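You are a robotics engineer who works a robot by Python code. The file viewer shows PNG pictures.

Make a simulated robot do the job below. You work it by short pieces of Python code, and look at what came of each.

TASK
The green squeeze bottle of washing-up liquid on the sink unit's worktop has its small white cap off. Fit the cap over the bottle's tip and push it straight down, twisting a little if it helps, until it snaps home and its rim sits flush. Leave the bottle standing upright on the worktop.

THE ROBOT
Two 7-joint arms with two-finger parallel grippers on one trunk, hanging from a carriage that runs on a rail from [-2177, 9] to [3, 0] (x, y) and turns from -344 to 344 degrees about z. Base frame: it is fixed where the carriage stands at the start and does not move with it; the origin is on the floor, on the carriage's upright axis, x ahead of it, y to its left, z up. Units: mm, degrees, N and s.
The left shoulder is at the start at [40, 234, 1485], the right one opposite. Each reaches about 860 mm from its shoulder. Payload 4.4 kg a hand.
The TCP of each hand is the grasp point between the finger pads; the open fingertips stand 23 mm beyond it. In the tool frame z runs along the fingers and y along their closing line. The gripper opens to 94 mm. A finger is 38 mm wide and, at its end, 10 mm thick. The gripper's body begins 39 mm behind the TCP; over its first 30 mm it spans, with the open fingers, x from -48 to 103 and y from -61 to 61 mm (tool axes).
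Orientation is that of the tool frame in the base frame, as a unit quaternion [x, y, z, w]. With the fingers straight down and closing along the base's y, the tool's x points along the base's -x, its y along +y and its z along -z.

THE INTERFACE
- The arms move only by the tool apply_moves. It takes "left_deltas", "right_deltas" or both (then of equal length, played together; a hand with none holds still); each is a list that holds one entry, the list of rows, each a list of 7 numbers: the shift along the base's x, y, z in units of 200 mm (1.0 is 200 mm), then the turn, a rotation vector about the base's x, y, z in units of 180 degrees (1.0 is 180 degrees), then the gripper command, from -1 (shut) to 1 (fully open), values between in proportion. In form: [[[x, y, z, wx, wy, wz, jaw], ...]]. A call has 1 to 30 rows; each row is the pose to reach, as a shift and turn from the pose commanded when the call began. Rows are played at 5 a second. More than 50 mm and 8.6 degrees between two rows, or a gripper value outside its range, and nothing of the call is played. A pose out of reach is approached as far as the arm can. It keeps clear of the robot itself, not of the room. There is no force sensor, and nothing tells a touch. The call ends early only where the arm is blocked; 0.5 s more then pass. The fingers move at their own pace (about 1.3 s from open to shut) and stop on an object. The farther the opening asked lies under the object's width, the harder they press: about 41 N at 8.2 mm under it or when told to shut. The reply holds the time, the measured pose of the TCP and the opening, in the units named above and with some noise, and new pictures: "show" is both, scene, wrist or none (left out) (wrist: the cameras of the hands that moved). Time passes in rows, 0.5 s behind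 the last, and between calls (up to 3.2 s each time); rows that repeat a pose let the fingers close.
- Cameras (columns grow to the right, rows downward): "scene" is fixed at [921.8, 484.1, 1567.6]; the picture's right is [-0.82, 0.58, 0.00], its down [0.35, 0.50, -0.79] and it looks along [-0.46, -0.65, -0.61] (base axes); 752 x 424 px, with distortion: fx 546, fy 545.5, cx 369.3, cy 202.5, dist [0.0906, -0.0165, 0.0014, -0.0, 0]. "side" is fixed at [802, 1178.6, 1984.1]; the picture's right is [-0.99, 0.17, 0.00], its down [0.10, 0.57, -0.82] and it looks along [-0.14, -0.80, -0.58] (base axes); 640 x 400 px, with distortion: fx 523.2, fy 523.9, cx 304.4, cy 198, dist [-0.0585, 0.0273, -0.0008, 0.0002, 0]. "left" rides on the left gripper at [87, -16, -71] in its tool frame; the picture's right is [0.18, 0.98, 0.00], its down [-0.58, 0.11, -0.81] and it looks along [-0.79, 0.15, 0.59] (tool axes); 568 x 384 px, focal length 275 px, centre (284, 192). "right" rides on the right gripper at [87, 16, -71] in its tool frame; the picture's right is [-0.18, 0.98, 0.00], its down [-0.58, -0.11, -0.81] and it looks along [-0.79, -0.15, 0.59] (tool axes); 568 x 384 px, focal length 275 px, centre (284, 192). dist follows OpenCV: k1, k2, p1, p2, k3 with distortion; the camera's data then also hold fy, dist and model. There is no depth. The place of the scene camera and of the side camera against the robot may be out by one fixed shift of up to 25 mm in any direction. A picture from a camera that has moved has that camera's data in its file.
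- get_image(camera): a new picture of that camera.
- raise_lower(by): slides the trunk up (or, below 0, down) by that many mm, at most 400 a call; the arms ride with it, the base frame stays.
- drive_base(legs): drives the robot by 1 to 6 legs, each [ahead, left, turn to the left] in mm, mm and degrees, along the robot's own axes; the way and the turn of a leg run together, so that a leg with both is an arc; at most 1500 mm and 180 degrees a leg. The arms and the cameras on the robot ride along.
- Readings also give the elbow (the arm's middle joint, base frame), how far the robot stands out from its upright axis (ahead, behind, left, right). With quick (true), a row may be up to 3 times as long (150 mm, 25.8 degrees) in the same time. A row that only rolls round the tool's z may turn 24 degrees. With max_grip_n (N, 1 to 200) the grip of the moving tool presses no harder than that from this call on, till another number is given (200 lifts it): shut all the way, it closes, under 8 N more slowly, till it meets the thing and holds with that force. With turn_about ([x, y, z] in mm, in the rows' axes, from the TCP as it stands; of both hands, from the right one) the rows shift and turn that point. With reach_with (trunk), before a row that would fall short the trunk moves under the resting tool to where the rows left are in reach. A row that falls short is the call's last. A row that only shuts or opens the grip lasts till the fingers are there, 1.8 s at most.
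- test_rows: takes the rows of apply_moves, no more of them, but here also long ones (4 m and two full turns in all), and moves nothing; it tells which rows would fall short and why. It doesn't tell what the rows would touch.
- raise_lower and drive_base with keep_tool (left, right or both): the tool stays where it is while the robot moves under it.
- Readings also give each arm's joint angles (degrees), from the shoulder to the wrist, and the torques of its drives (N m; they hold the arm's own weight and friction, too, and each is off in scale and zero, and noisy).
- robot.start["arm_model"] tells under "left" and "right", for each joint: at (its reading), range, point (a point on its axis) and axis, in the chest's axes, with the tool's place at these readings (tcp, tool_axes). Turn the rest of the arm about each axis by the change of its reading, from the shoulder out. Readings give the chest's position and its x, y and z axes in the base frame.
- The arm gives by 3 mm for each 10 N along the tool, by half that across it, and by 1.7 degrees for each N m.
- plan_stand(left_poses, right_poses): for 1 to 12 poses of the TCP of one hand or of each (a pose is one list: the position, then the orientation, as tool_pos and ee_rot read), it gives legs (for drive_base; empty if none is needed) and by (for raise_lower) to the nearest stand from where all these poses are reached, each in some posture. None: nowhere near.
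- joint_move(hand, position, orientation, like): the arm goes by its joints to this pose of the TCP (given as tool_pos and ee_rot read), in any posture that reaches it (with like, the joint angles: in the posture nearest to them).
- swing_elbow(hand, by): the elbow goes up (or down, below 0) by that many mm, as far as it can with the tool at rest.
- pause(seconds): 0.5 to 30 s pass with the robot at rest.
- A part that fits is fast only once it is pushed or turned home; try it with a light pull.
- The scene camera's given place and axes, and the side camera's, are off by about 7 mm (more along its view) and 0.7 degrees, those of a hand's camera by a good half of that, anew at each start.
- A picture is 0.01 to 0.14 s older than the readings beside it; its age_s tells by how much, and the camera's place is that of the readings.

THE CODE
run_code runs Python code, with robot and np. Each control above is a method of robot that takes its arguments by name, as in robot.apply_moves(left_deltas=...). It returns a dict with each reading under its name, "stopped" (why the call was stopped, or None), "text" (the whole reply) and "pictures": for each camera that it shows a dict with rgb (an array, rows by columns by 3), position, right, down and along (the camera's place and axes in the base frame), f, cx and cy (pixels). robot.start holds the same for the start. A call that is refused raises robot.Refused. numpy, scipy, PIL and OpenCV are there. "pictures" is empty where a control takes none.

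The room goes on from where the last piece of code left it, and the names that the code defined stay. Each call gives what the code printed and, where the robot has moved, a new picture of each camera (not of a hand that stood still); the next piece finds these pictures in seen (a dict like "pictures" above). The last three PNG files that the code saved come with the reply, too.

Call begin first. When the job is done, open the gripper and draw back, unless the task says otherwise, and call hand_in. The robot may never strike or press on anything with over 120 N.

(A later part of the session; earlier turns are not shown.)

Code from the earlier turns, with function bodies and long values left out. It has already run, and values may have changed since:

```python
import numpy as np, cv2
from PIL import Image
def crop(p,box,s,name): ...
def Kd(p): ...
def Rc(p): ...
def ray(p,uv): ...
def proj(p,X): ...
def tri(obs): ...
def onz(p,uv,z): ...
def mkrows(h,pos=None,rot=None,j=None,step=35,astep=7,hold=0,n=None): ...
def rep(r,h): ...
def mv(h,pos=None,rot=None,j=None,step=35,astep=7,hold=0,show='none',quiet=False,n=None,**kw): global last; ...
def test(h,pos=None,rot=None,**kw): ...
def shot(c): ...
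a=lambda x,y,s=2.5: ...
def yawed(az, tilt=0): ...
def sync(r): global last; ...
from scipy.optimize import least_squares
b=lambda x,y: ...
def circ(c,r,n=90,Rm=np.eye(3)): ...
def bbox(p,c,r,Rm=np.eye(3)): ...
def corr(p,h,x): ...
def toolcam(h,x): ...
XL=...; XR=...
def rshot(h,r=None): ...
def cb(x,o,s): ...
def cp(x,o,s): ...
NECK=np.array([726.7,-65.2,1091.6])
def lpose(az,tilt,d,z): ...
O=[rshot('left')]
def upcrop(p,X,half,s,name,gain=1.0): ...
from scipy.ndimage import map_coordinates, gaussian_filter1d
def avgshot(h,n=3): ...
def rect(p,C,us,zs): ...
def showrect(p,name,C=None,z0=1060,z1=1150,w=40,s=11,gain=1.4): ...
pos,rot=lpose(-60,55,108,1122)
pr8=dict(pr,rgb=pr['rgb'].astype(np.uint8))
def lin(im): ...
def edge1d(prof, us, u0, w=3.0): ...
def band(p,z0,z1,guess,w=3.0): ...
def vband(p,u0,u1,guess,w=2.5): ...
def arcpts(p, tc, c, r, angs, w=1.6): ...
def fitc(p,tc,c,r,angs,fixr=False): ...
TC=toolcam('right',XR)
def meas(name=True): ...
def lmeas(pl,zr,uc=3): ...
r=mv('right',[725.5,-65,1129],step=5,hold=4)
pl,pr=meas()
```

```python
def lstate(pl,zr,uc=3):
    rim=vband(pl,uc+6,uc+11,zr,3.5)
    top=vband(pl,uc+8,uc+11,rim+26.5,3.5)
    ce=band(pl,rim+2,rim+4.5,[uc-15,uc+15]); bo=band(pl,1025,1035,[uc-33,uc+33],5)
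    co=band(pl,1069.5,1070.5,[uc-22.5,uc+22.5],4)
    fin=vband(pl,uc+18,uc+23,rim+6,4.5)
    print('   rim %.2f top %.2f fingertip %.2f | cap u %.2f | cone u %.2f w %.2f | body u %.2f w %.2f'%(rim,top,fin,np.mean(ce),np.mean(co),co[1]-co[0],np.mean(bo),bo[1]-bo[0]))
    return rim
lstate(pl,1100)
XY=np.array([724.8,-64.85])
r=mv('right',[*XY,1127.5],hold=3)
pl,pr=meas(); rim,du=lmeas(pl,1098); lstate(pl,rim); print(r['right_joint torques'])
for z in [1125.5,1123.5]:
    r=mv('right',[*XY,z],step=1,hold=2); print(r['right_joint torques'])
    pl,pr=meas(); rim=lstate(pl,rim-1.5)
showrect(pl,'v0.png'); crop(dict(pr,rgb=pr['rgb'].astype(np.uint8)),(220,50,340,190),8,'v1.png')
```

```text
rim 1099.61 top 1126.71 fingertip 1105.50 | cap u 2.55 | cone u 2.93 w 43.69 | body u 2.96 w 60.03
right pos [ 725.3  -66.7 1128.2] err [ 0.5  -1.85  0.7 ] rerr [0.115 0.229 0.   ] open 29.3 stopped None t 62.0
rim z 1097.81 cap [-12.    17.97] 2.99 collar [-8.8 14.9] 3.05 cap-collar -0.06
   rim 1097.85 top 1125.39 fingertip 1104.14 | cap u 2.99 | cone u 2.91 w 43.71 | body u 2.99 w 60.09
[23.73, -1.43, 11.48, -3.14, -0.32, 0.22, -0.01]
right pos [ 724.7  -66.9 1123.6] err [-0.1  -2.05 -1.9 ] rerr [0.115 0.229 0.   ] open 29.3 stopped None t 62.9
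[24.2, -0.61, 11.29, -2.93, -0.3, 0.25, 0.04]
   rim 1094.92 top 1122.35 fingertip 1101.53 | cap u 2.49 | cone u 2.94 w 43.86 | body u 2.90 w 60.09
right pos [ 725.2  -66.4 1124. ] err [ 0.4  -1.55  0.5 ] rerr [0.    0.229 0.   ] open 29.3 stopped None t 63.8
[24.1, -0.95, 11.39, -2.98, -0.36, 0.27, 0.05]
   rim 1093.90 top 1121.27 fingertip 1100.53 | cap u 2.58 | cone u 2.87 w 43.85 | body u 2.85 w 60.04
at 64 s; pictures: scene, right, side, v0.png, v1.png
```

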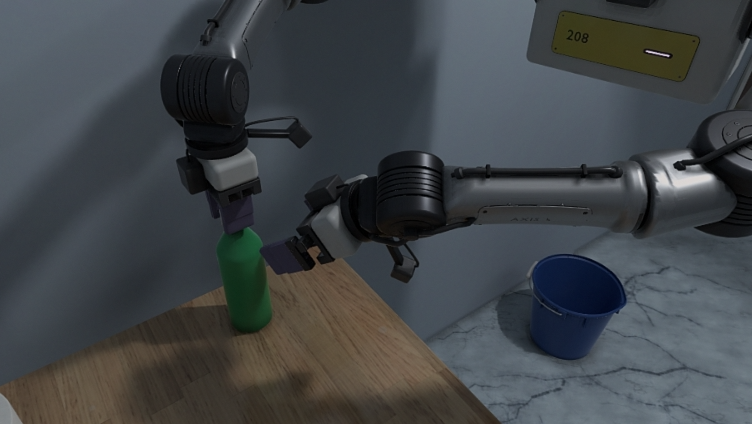

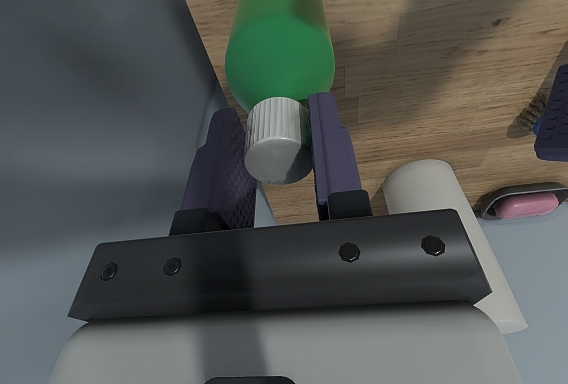

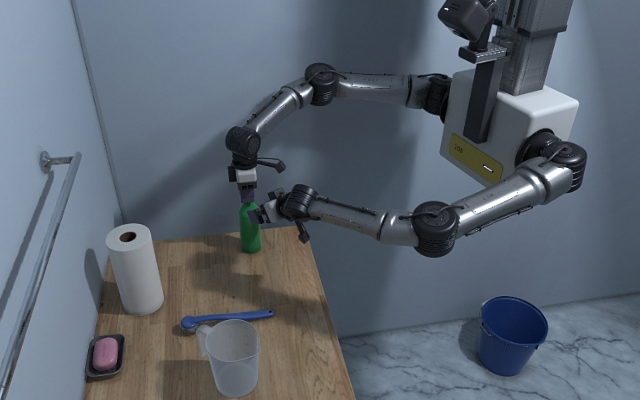

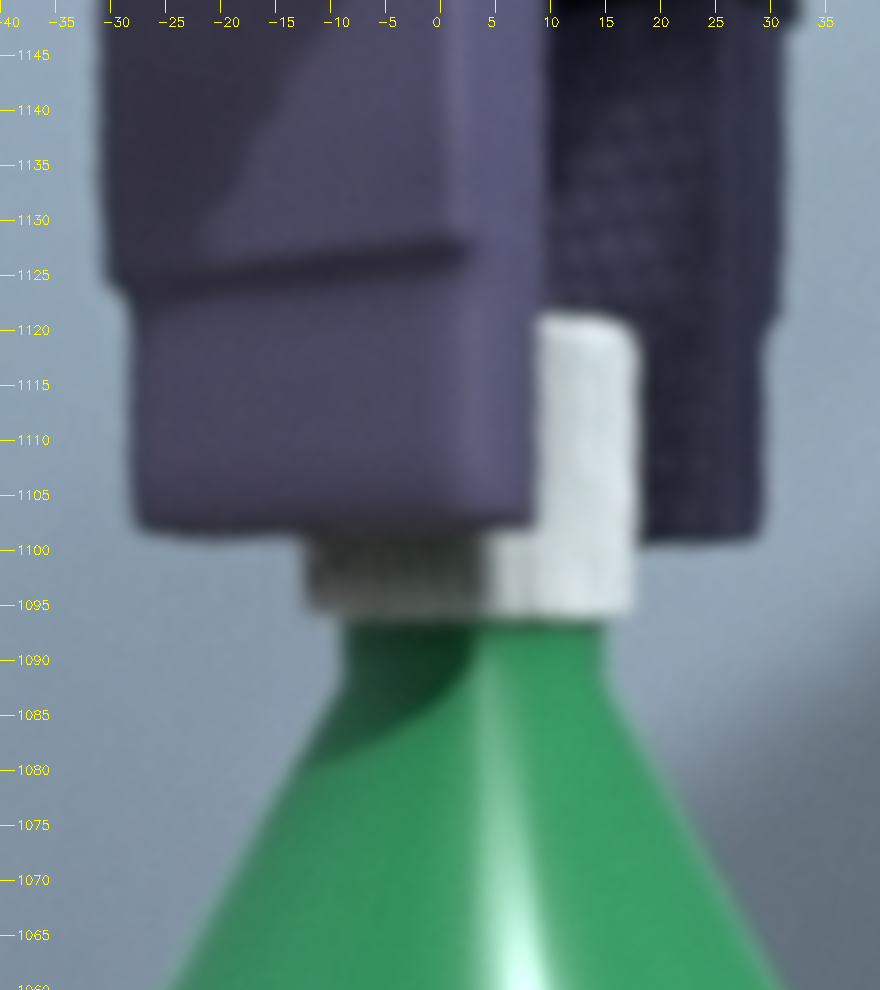

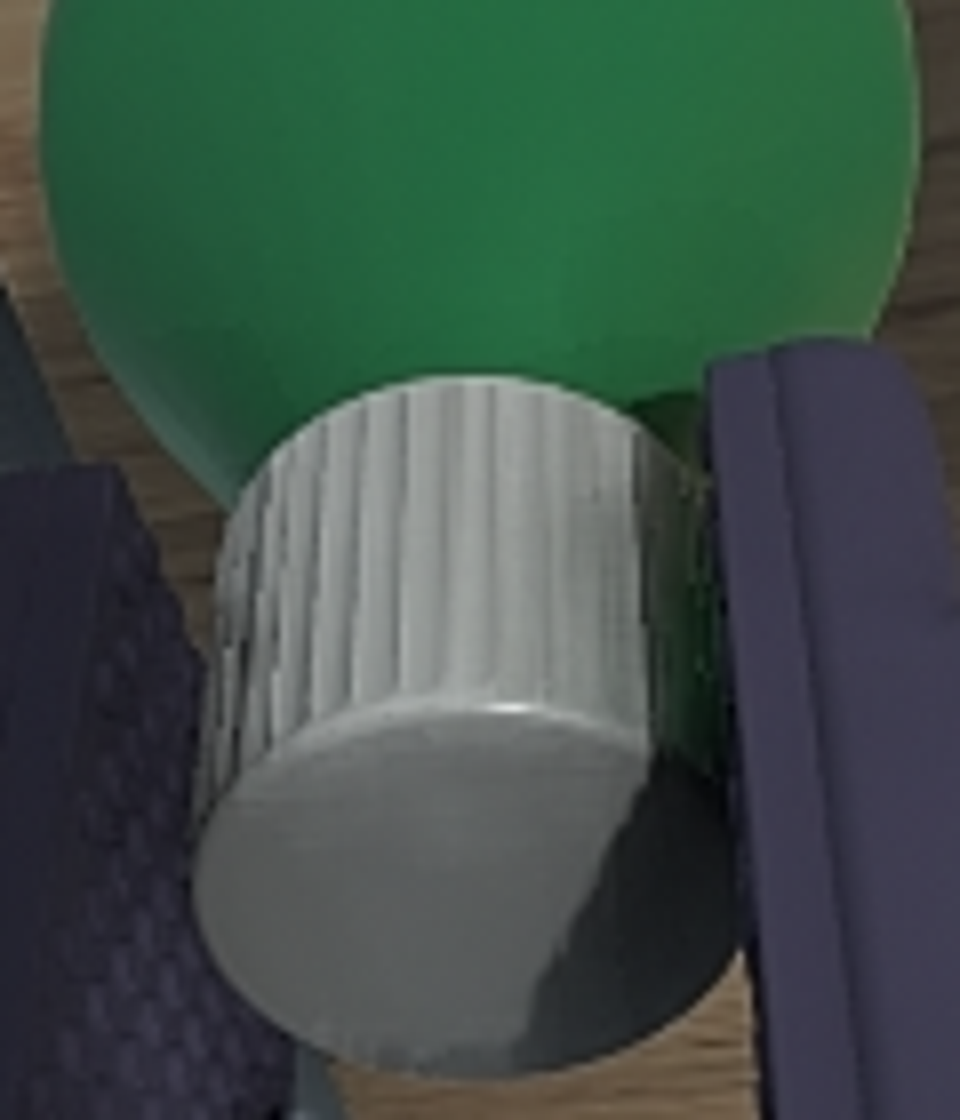

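```python
XY=np.array([724.6,-64.85])
for z in [1121.5,1119.5,1117.5,1115.5,1113.5]:
    r=mv('right',[*XY,z],step=1,hold=2); print(z,r['right_joint torques'],r['chest position'])
    pl,pr=meas(); rim=lstate(pl,rim-1)
    if r['stopped']: break
showrect(pl,'v0.png'); crop(dict(pr,rgb=pr['rgb'].astype(np.uint8)),(220,50,340,190),8,'v1.png')
```

```text
right pos [ 724.7  -66.6 1121.4] err [ 0.1  -1.75 -0.1 ] rerr [0.115 0.229 0.   ] open 29.3 stopped None t 64.9
1121.5 [24.31, -1.41, 11.36, -3.09, -0.34, 0.27, 0.06] [-0.3, 0.0, 1308.0]
   rim 1091.18 top 1118.82 fingertip 1098.14 | cap u 2.78 | cone u 2.96 w 43.81 | body u 2.96 w 60.19
right pos [ 724.   -66.  1120.3] err [-0.6  -1.15  0.8 ] rerr [0.    0.229 0.   ] open 29.3 stopped None t 65.8
1119.5 [23.7, -0.61, 11.41, -2.76, -0.32, 0.24, -0.01] [-0.3, 0.0, 1308.0]
   rim 1089.92 top 1117.92 fingertip 1097.16 | cap u 3.14 | cone u 2.97 w 43.84 | body u 2.92 w 60.12
right pos [ 724.7  -64.4 1118.7] err [0.1  0.45 1.2 ] rerr [0.115 0.229 0.   ] open 29.3 stopped None t 66.7
1117.5 [22.73, -1.37, 10.84, -2.96, -0.4, 0.29, -0.05] [-0.2, 0.0, 1308.0]
   rim 1088.70 top 1116.40 fingertip 1095.93 | cap u 2.23 | cone u 2.83 w 43.74 | body u 2.87 w 60.18
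right pos [ 725.   -64.4 1118.5] err [0.4  0.45 3.  ] rerr [0.    0.229 0.   ] open 29.3 stopped None t 67.6
1115.5 [21.78, -1.17, 9.82, -2.74, -0.37, 0.34, -0.02] [-0.0, -0.1, 1308.0]
   rim 1088.47 top 1116.15 fingertip 1095.68 | cap u 2.00 | cone u 2.87 w 43.87 | body u 2.82 w 60.17
right pos [ 725.1  -64.7 1118.8] err [0.5  0.15 5.3 ] rerr [0.115 0.115 0.   ] open 29.3 stopped None t 68.6
1113.5 [18.8, -1.36, 7.23, -1.98, -0.5, 0.5, 0.04] [1.3, -1.0, 1312.3]
   rim 1089.18 top 1117.02 fingertip 1096.34 | cap u 2.81 | cone u 3.50 w 44.56 | body u 3.52 w 60.30
at 69 s; pictures: scene, right, side, v0.png, v1.png
```

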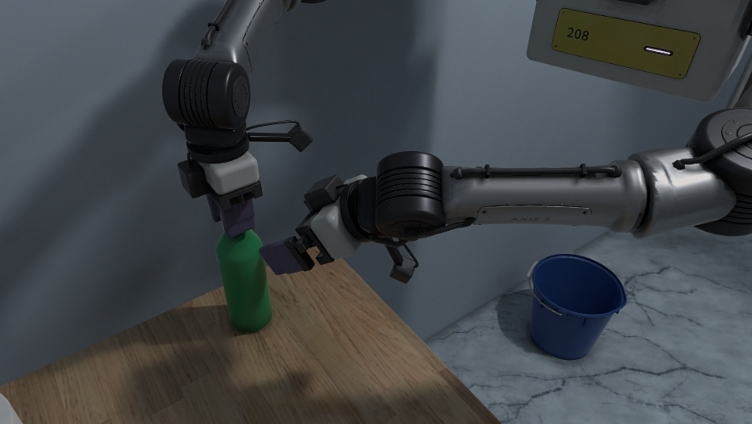

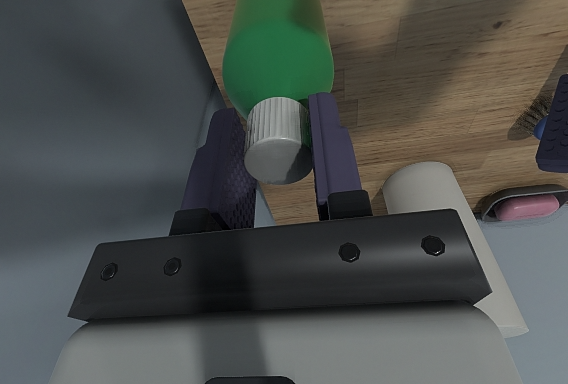

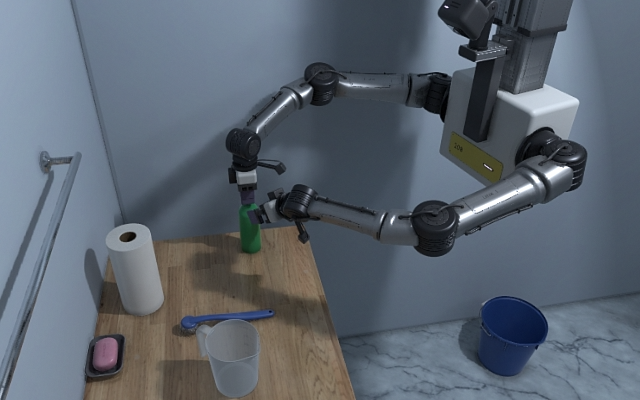

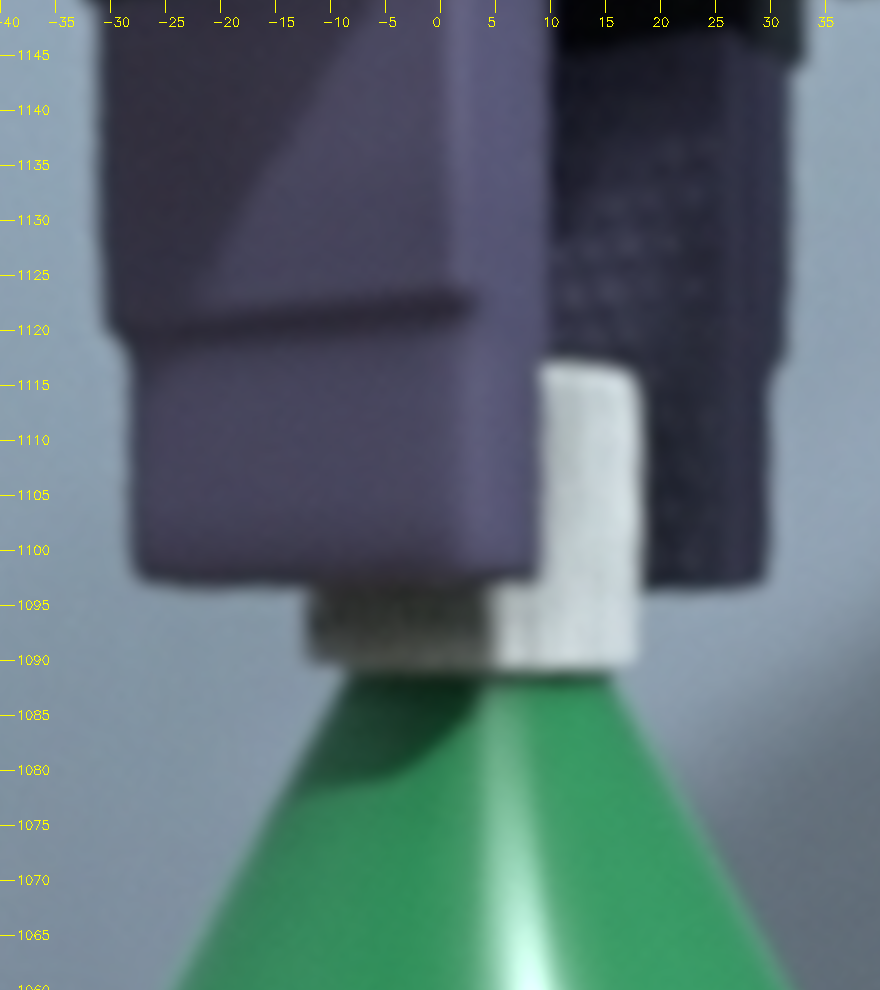

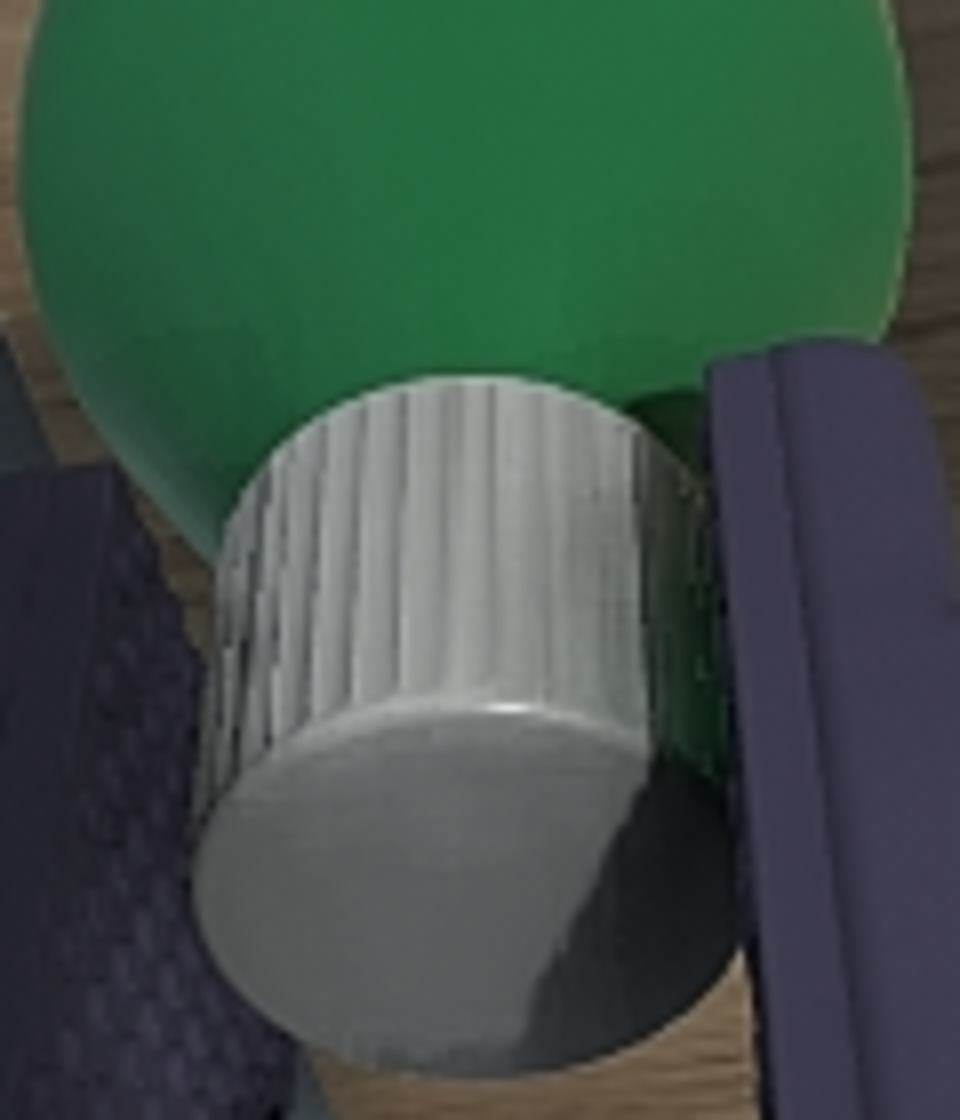

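```python
def lstate(pl,zr,uc=3):
    rim=vband(pl,uc+6,uc+11,zr,3.5)
    top=vband(pl,uc+8,uc+11,rim+27,3.5)
    ce=band(pl,rim+2,rim+4.5,[uc-15,uc+15]); bo=band(pl,1025,1035,[uc-30,uc+30],5)
    co=band(pl,1069.5,1070.5,[uc-22,uc+22],4)
    fin=vband(pl,uc+18,uc+23,rim+7,4.5)
    dz=(co[1]-co[0]-43.82)/1.14
    print('   rim %.2f top %.2f fingertip %.2f (bottle-referenced, dz %.2f) | cap-cone u %.2f | cone u %.2f | body u %.2f w %.2f'%(rim-dz,top-dz,fin-dz,dz,np.mean(ce)-np.mean(co),np.mean(co),np.mean(bo),bo[1]-bo[0]))
    return rim
XY=np.array([724.6,-66.1])
for z in [1113.5,1110.5,1107.5]:
    r=mv('right',[*XY,z],step=1,hold=2); print(z,r['right_joint torques'],r['chest position'])
    pl,pr=meas(); rim=lstate(pl,rim-0.5)
    if r['stopped']: break
showrect(pl,'v0.png'); crop(dict(pr,rgb=pr['rgb'].astype(np.uint8)),(220,50,340,190),8,'v1.png')
```

```text
right pos [ 725.3  -66.2 1117.8] err [ 0.7 -0.1  4.3] rerr [0.229 0.229 0.115] open 29.3 stopped None t 69.4
1113.5 [18.53, 0.18, 7.25, -2.98, -0.7, 0.4, -0.01] [1.1, -0.8, 1312.1]
   rim 1088.66 top 1116.21 fingertip 1095.77 (bottle-referenced, dz 1.76) | cap-cone u -0.68 | cone u 2.53 | body u 2.51 w 60.08
right pos [ 725.5  -66.  1117.8] err [0.9 0.1 7.3] rerr [0.115 0.115 0.   ] open 29.3 stopped None t 70.5
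1110.5 [16.18, -0.83, 5.5, -1.99, -0.65, 0.44, -0.07] [1.5, -1.0, 1312.2]
   rim 1088.99 top 1116.40 fingertip 1096.04 (bottle-referenced, dz 1.44) | cap-cone u -0.60 | cone u 2.18 | body u 2.27 w 60.07
right pos [ 727.3  -66.4 1118.6] err [ 2.7 -0.3 11.1] rerr [0.344 0.229 0.   ] open 29.3 stopped None t 71.6
1107.5 [13.2, 0.25, 2.74, -1.63, -0.99, 0.55, -0.01] [1.8, -0.9, 1312.2]
   rim 1089.01 top 1116.34 fingertip 1095.93 (bottle-referenced, dz 1.22) | cap-cone u -0.68 | cone u 2.05 | body u 2.28 w 60.10
at 72 s; pictures: scene, side, v0.png, v1.png
```

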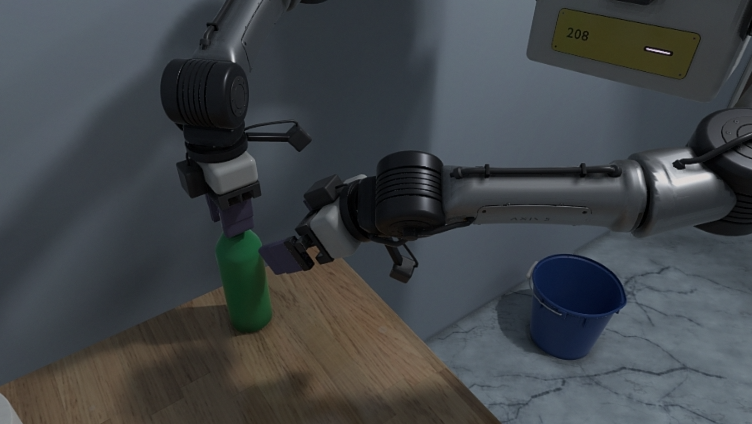

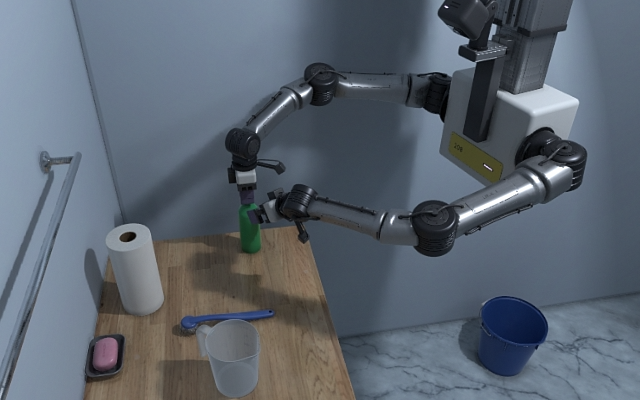

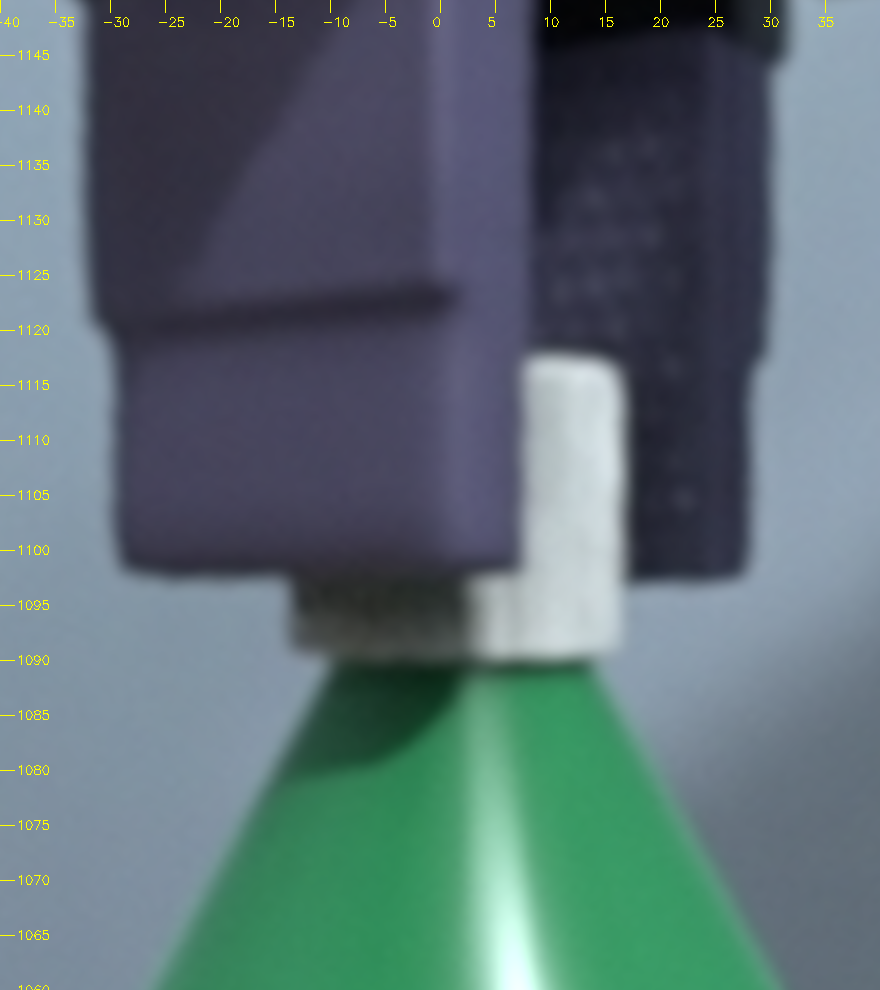

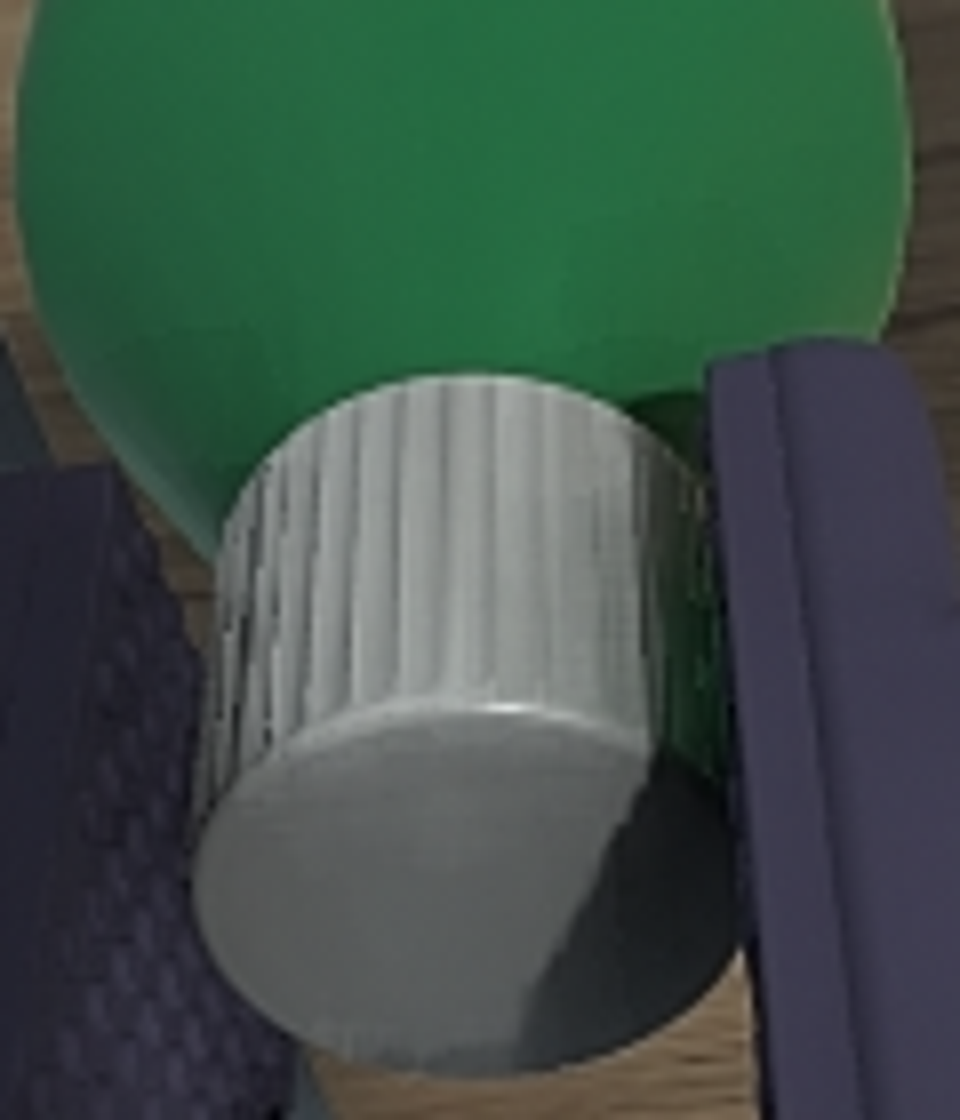

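```python
for z in [1117.5,1120.5,1123]:
    r=mv('right',[*XY,z],step=2,hold=2); print(z,r['right_joint torques'],r['chest position'])
    pl,pr=meas(); rim=lstate(pl,rim+(0 if z<1118 else 1.5))
    if r['stopped']: break
showrect(pl,'v0.png'); crop(dict(pr,rgb=pr['rgb'].astype(np.uint8)),(220,50,340,190),8,'v1.png')
```

```text
right pos [ 725.4  -65.6 1117.8] err [0.8 0.5 0.3] rerr [0.229 0.229 0.229] open 29.3 stopped None t 73.1
1117.5 [20.94, -0.53, 9.03, -2.84, -0.49, 0.3, -0.02] [0.9, -0.8, 1312.1]
   rim 1089.29 top 1117.20 fingertip 1096.34 (bottle-referenced, dz 1.00) | cap-cone u 0.01 | cone u 3.77 | body u 3.89 w 60.22
right pos [ 725.   -67.1 1118.6] err [ 0.4 -1.  -1.9] rerr [0.229 0.229 0.229] open 29.3 stopped None t 74.0
1120.5 [25.03, -1.29, 12.09, -3.56, -0.37, 0.1, 0.05] [0.4, -1.0, 1311.7]
   rim 1089.72 top 1117.41 fingertip 1096.80 (bottle-referenced, dz 0.48) | cap-cone u 0.10 | cone u 4.43 | body u 4.67 w 60.01
right pos [ 725.   -66.1 1120.7] err [ 0.4  0.  -2.3] rerr [0.115 0.229 0.   ] open 29.3 stopped None t 74.9
1123 [26.45, -0.56, 13.38, -3.59, -0.34, 0.28, -0.03] [0.2, -1.0, 1311.8]
   rim 1089.87 top 1117.59 fingertip 1096.82 (bottle-referenced, dz 2.64) | cap-cone u 0.00 | cone u 3.49 | body u 3.89 w 59.93
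at 75 s; pictures: scene, side, v0.png, v1.png
```

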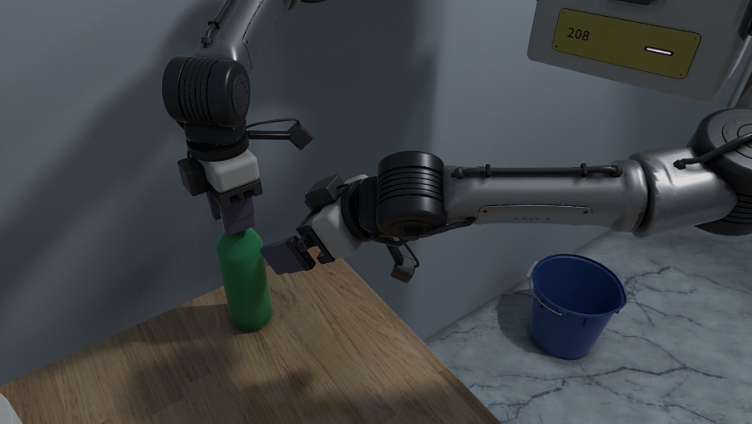

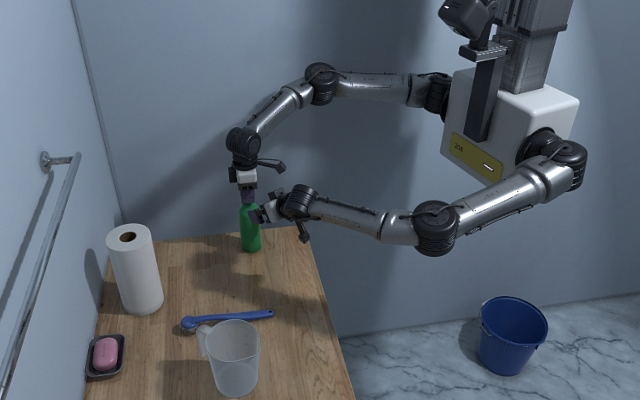

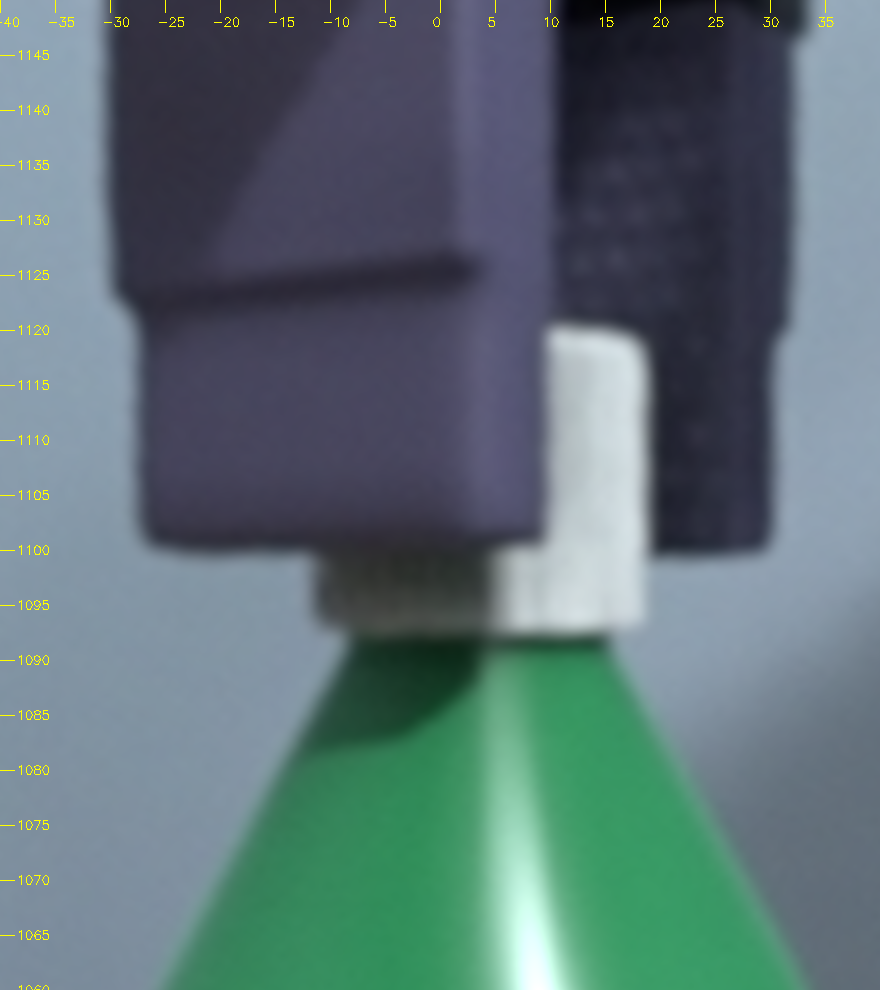

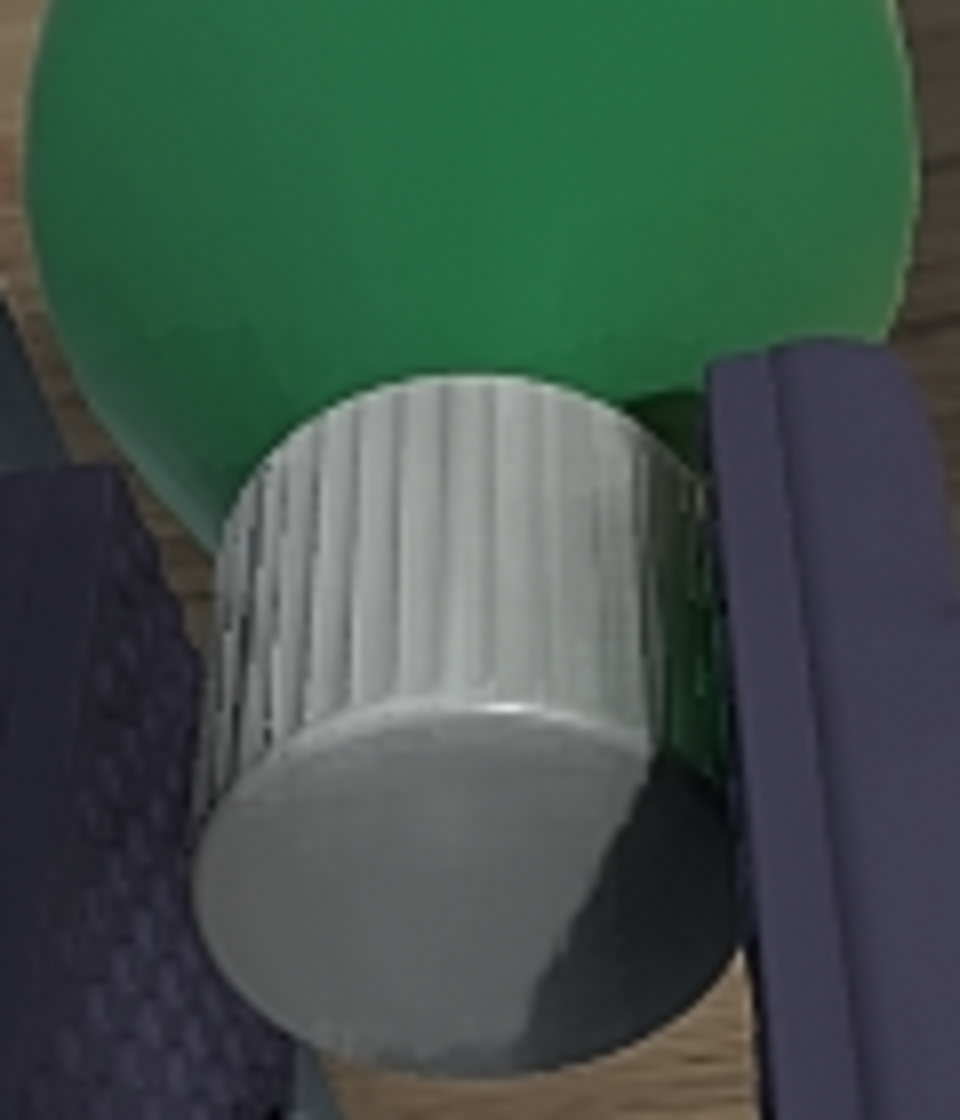

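```python
r=mv('right',[725.0,-65.6,1117],step=1.5,hold=2,max_grip_n=40); pl,pr=meas(); rim=lstate(pl,1090); print(r['right_joint torques'])
for z,x in [(1110,724.6),(1105,724.2),(1101,723.9),(1097,723.6)]:
    r=mv('right',[x,-65.6,z],step=1.5,hold=2); print(z,r['right_joint torques'],r['chest position'])
    pl,pr=meas(); rim=lstate(pl,rim-0.3)
    if r['stopped']: break
showrect(pl,'v0.png'); crop(dict(pr,rgb=pr['rgb'].astype(np.uint8)),(220,50,340,190),8,'v1.png')
```

```text
right pos [ 725.2  -65.  1118.2] err [0.2 0.6 1.2] rerr [0.229 0.229 0.   ] open 28.9 stopped None t 76.4
   rim 1089.56 top 1117.43 fingertip 1096.65 (bottle-referenced, dz 1.73) | cap-cone u -0.03 | cone u 4.10 | body u 4.53 w 60.06
[21.83, -1.26, 9.55, -2.69, -0.52, 0.43, 0.05]
right pos [ 726.2  -64.2 1120.4] err [ 1.6  1.4 10.4] rerr [0.229 0.229 0.   ] open 29.0 stopped None t 77.9
1110 [15.44, -0.68, 5.0, -1.67, -0.79, 0.86, 0.04] [0.2, -0.0, 1312.3]
   rim 1089.47 top 1116.64 fingertip 1096.42 (bottle-referenced, dz 1.55) | cap-cone u -0.31 | cone u 0.89 | body u 1.20 w 60.05
right pos [ 727.2  -67.1 1119.7] err [ 3.  -1.5 14.7] rerr [0.115 0.115 0.   ] open 29.0 stopped None t 79.2
1105 [10.92, -0.6, 1.63, -0.63, -0.82, 0.98, 0.02] [2.1, 0.1, 1312.5]
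   rim 1089.63 top 1116.72 fingertip 1096.43 (bottle-referenced, dz 1.63) | cap-cone u -0.26 | cone u 0.75 | body u 1.12 w 60.06
right pos [ 728.6  -66.5 1119.8] err [ 4.7 -0.9 18.8] rerr [0. 0. 0.] open 28.9 stopped None t 80.3
1101 [8.01, -1.22, -0.02, -0.19, -0.7, 1.01, 0.01] [2.4, -0.0, 1312.5]
   rim 1090.12 top 1116.65 fingertip 1096.71 (bottle-referenced, dz 1.52) | cap-cone u -0.01 | cone u 0.30 | body u 0.32 w 60.07
right pos [ 729.3  -64.8 1119.9] err [ 5.7  0.8 22.9] rerr [ 0.    -0.344  0.   ] open 29.0 stopped None t 81.4
1097 [4.6, -1.33, -2.26, 0.68, -0.49, 1.04, -0.02] [2.7, -0.1, 1312.3]
   rim 1090.89 top 1117.07 fingertip 1096.97 (bottle-referenced, dz 1.58) | cap-cone u 2.88 | cone u 0.39 | body u 0.39 w 59.90
at 81 s; pictures: scene, right, left, side, v0.png, v1.png
```

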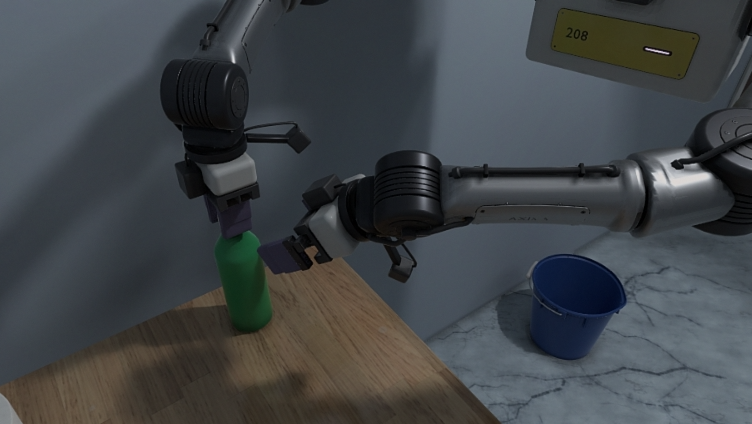

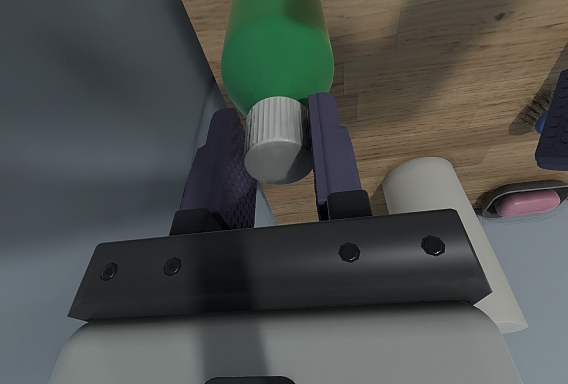

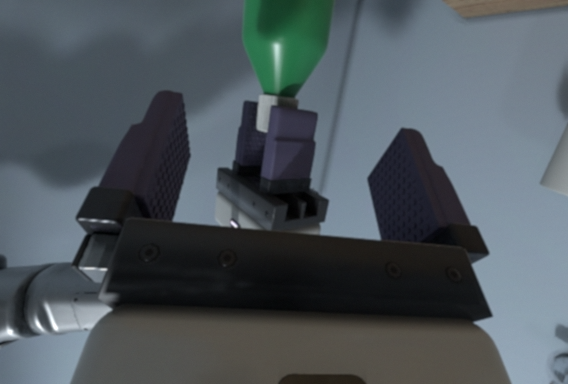

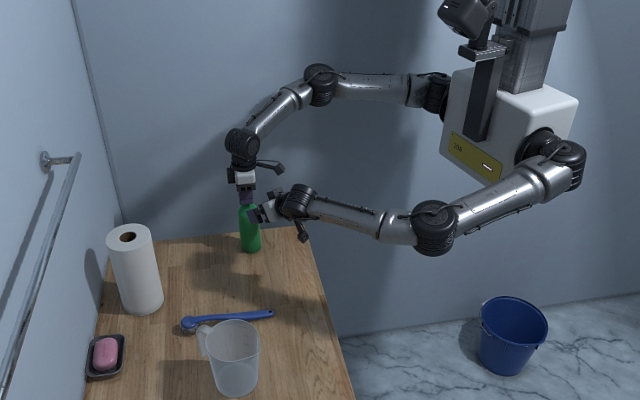

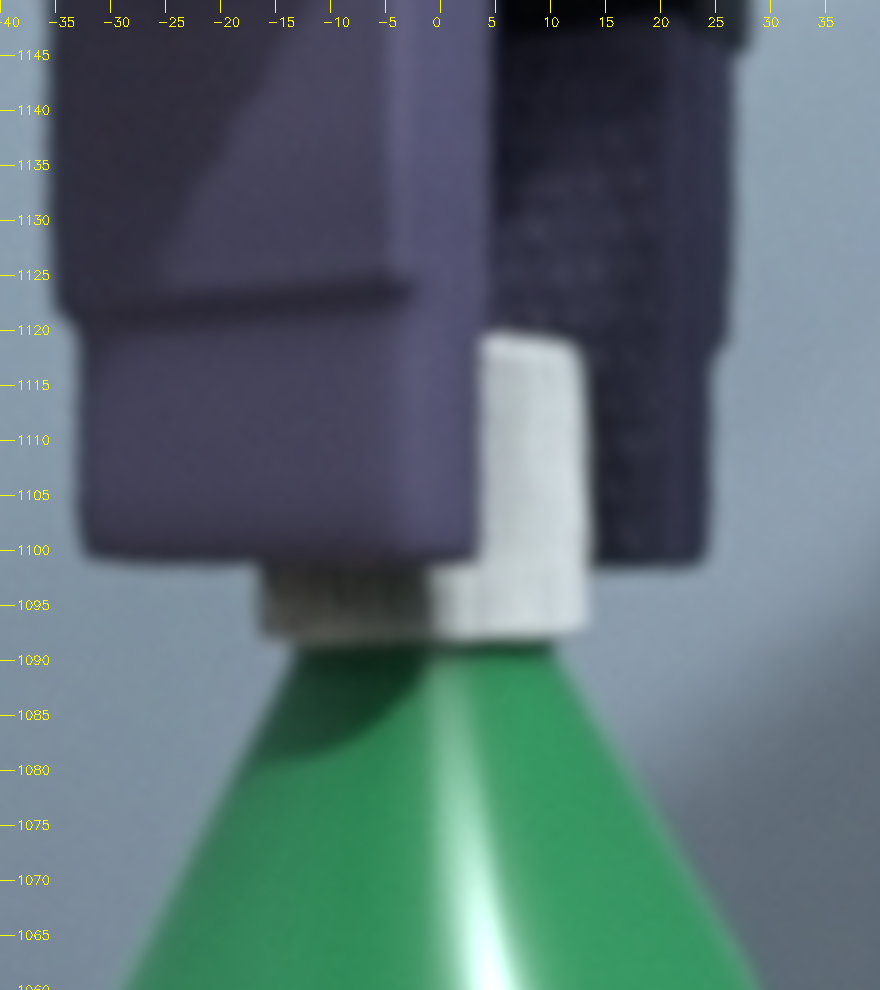

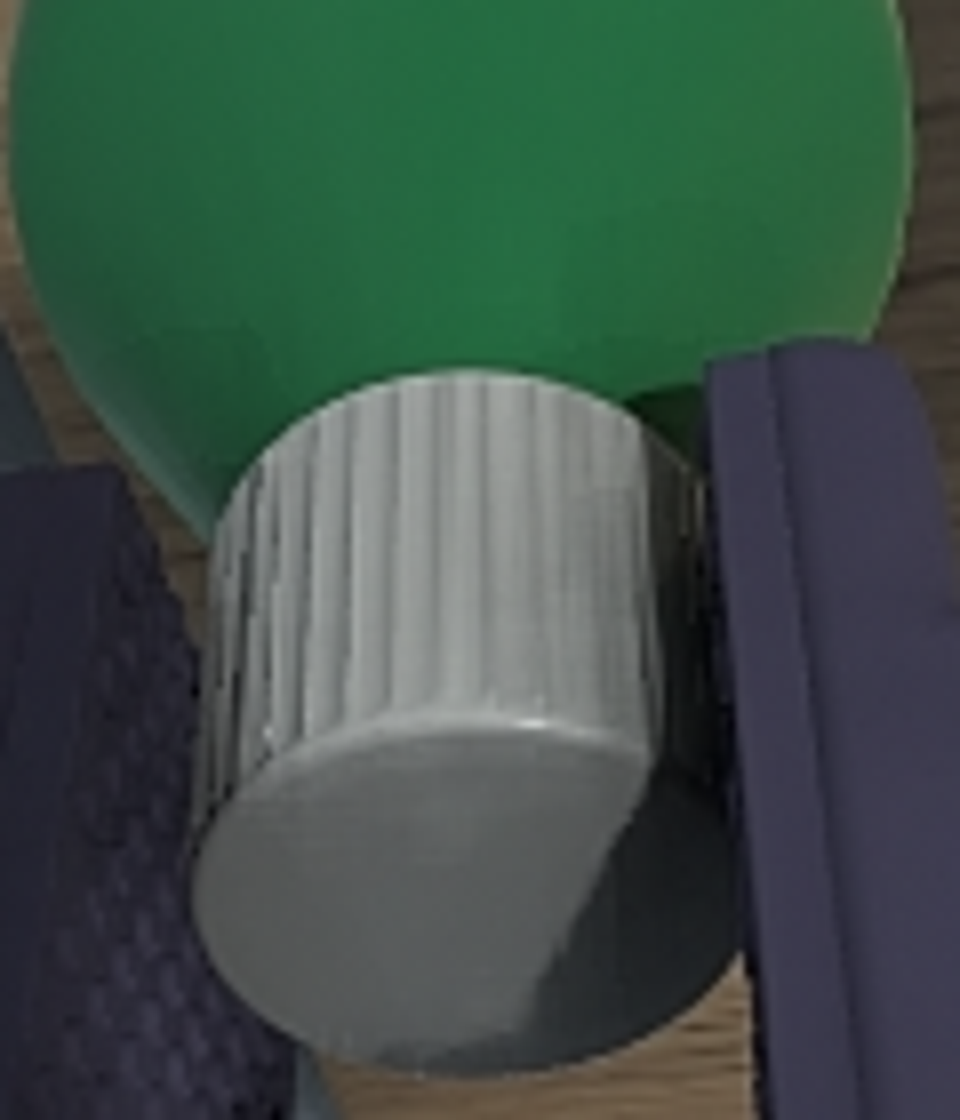

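```python
for z,x in [(1105,722.5),(1112,723.8),(1117,725.0)]:
    r=mv('right',[x,-65.6,z],step=2,hold=2); print(z,r['right_joint torques'],r['chest position'])
    pl,pr=meas(); rim=lstate(pl,1091,uc=2)
    if r['stopped']: break
showrect(pl,'v0.png'); crop(dict(pr,rgb=pr['rgb'].astype(np.uint8)),(220,50,340,190),8,'v1.png')
```

```text
right pos [ 726.9  -64.4 1118.2] err [ 4.4  1.2 13.2] rerr [ 0.    -0.802  0.115] open 28.9 stopped None t 82.9
1105 [10.05, -2.34, 2.92, -0.77, 0.06, 0.52, -0.01] [1.3, -1.1, 1311.3]
   rim 1089.50 top 1117.04 fingertip 1095.91 (bottle-referenced, dz 0.81) | cap-cone u -0.38 | cone u 1.27 | body u 1.73 w 60.14
right pos [ 725.9  -65.4 1120.1] err [2.1 0.2 8.1] rerr [ 0.229 -0.573  0.229] open 28.9 stopped None t 84.2
1112 [17.01, -0.85, 6.85, -1.63, -0.27, 0.19, 0.06] [0.4, -0.3, 1312.0]
   rim 1089.52 top 1117.10 fingertip 1095.91 (bottle-referenced, dz 1.53) | cap-cone u -0.38 | cone u 1.54 | body u 1.83 w 60.15
right pos [ 727.5  -65.9 1119.2] err [ 2.5 -0.3  2.2] rerr [ 0.344 -0.458  0.229] open 29.0 stopped None t 85.3
1117 [21.83, 0.19, 9.87, -2.68, -0.3, 0.11, 0.01] [-0.1, -0.2, 1311.9]
   rim 1089.55 top 1116.92 fingertip 1095.84 (bottle-referenced, dz -0.24) | cap-cone u -0.47 | cone u 1.42 | body u 1.69 w 59.94
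at 85 s; pictures: scene, side, v0.png, v1.png
```

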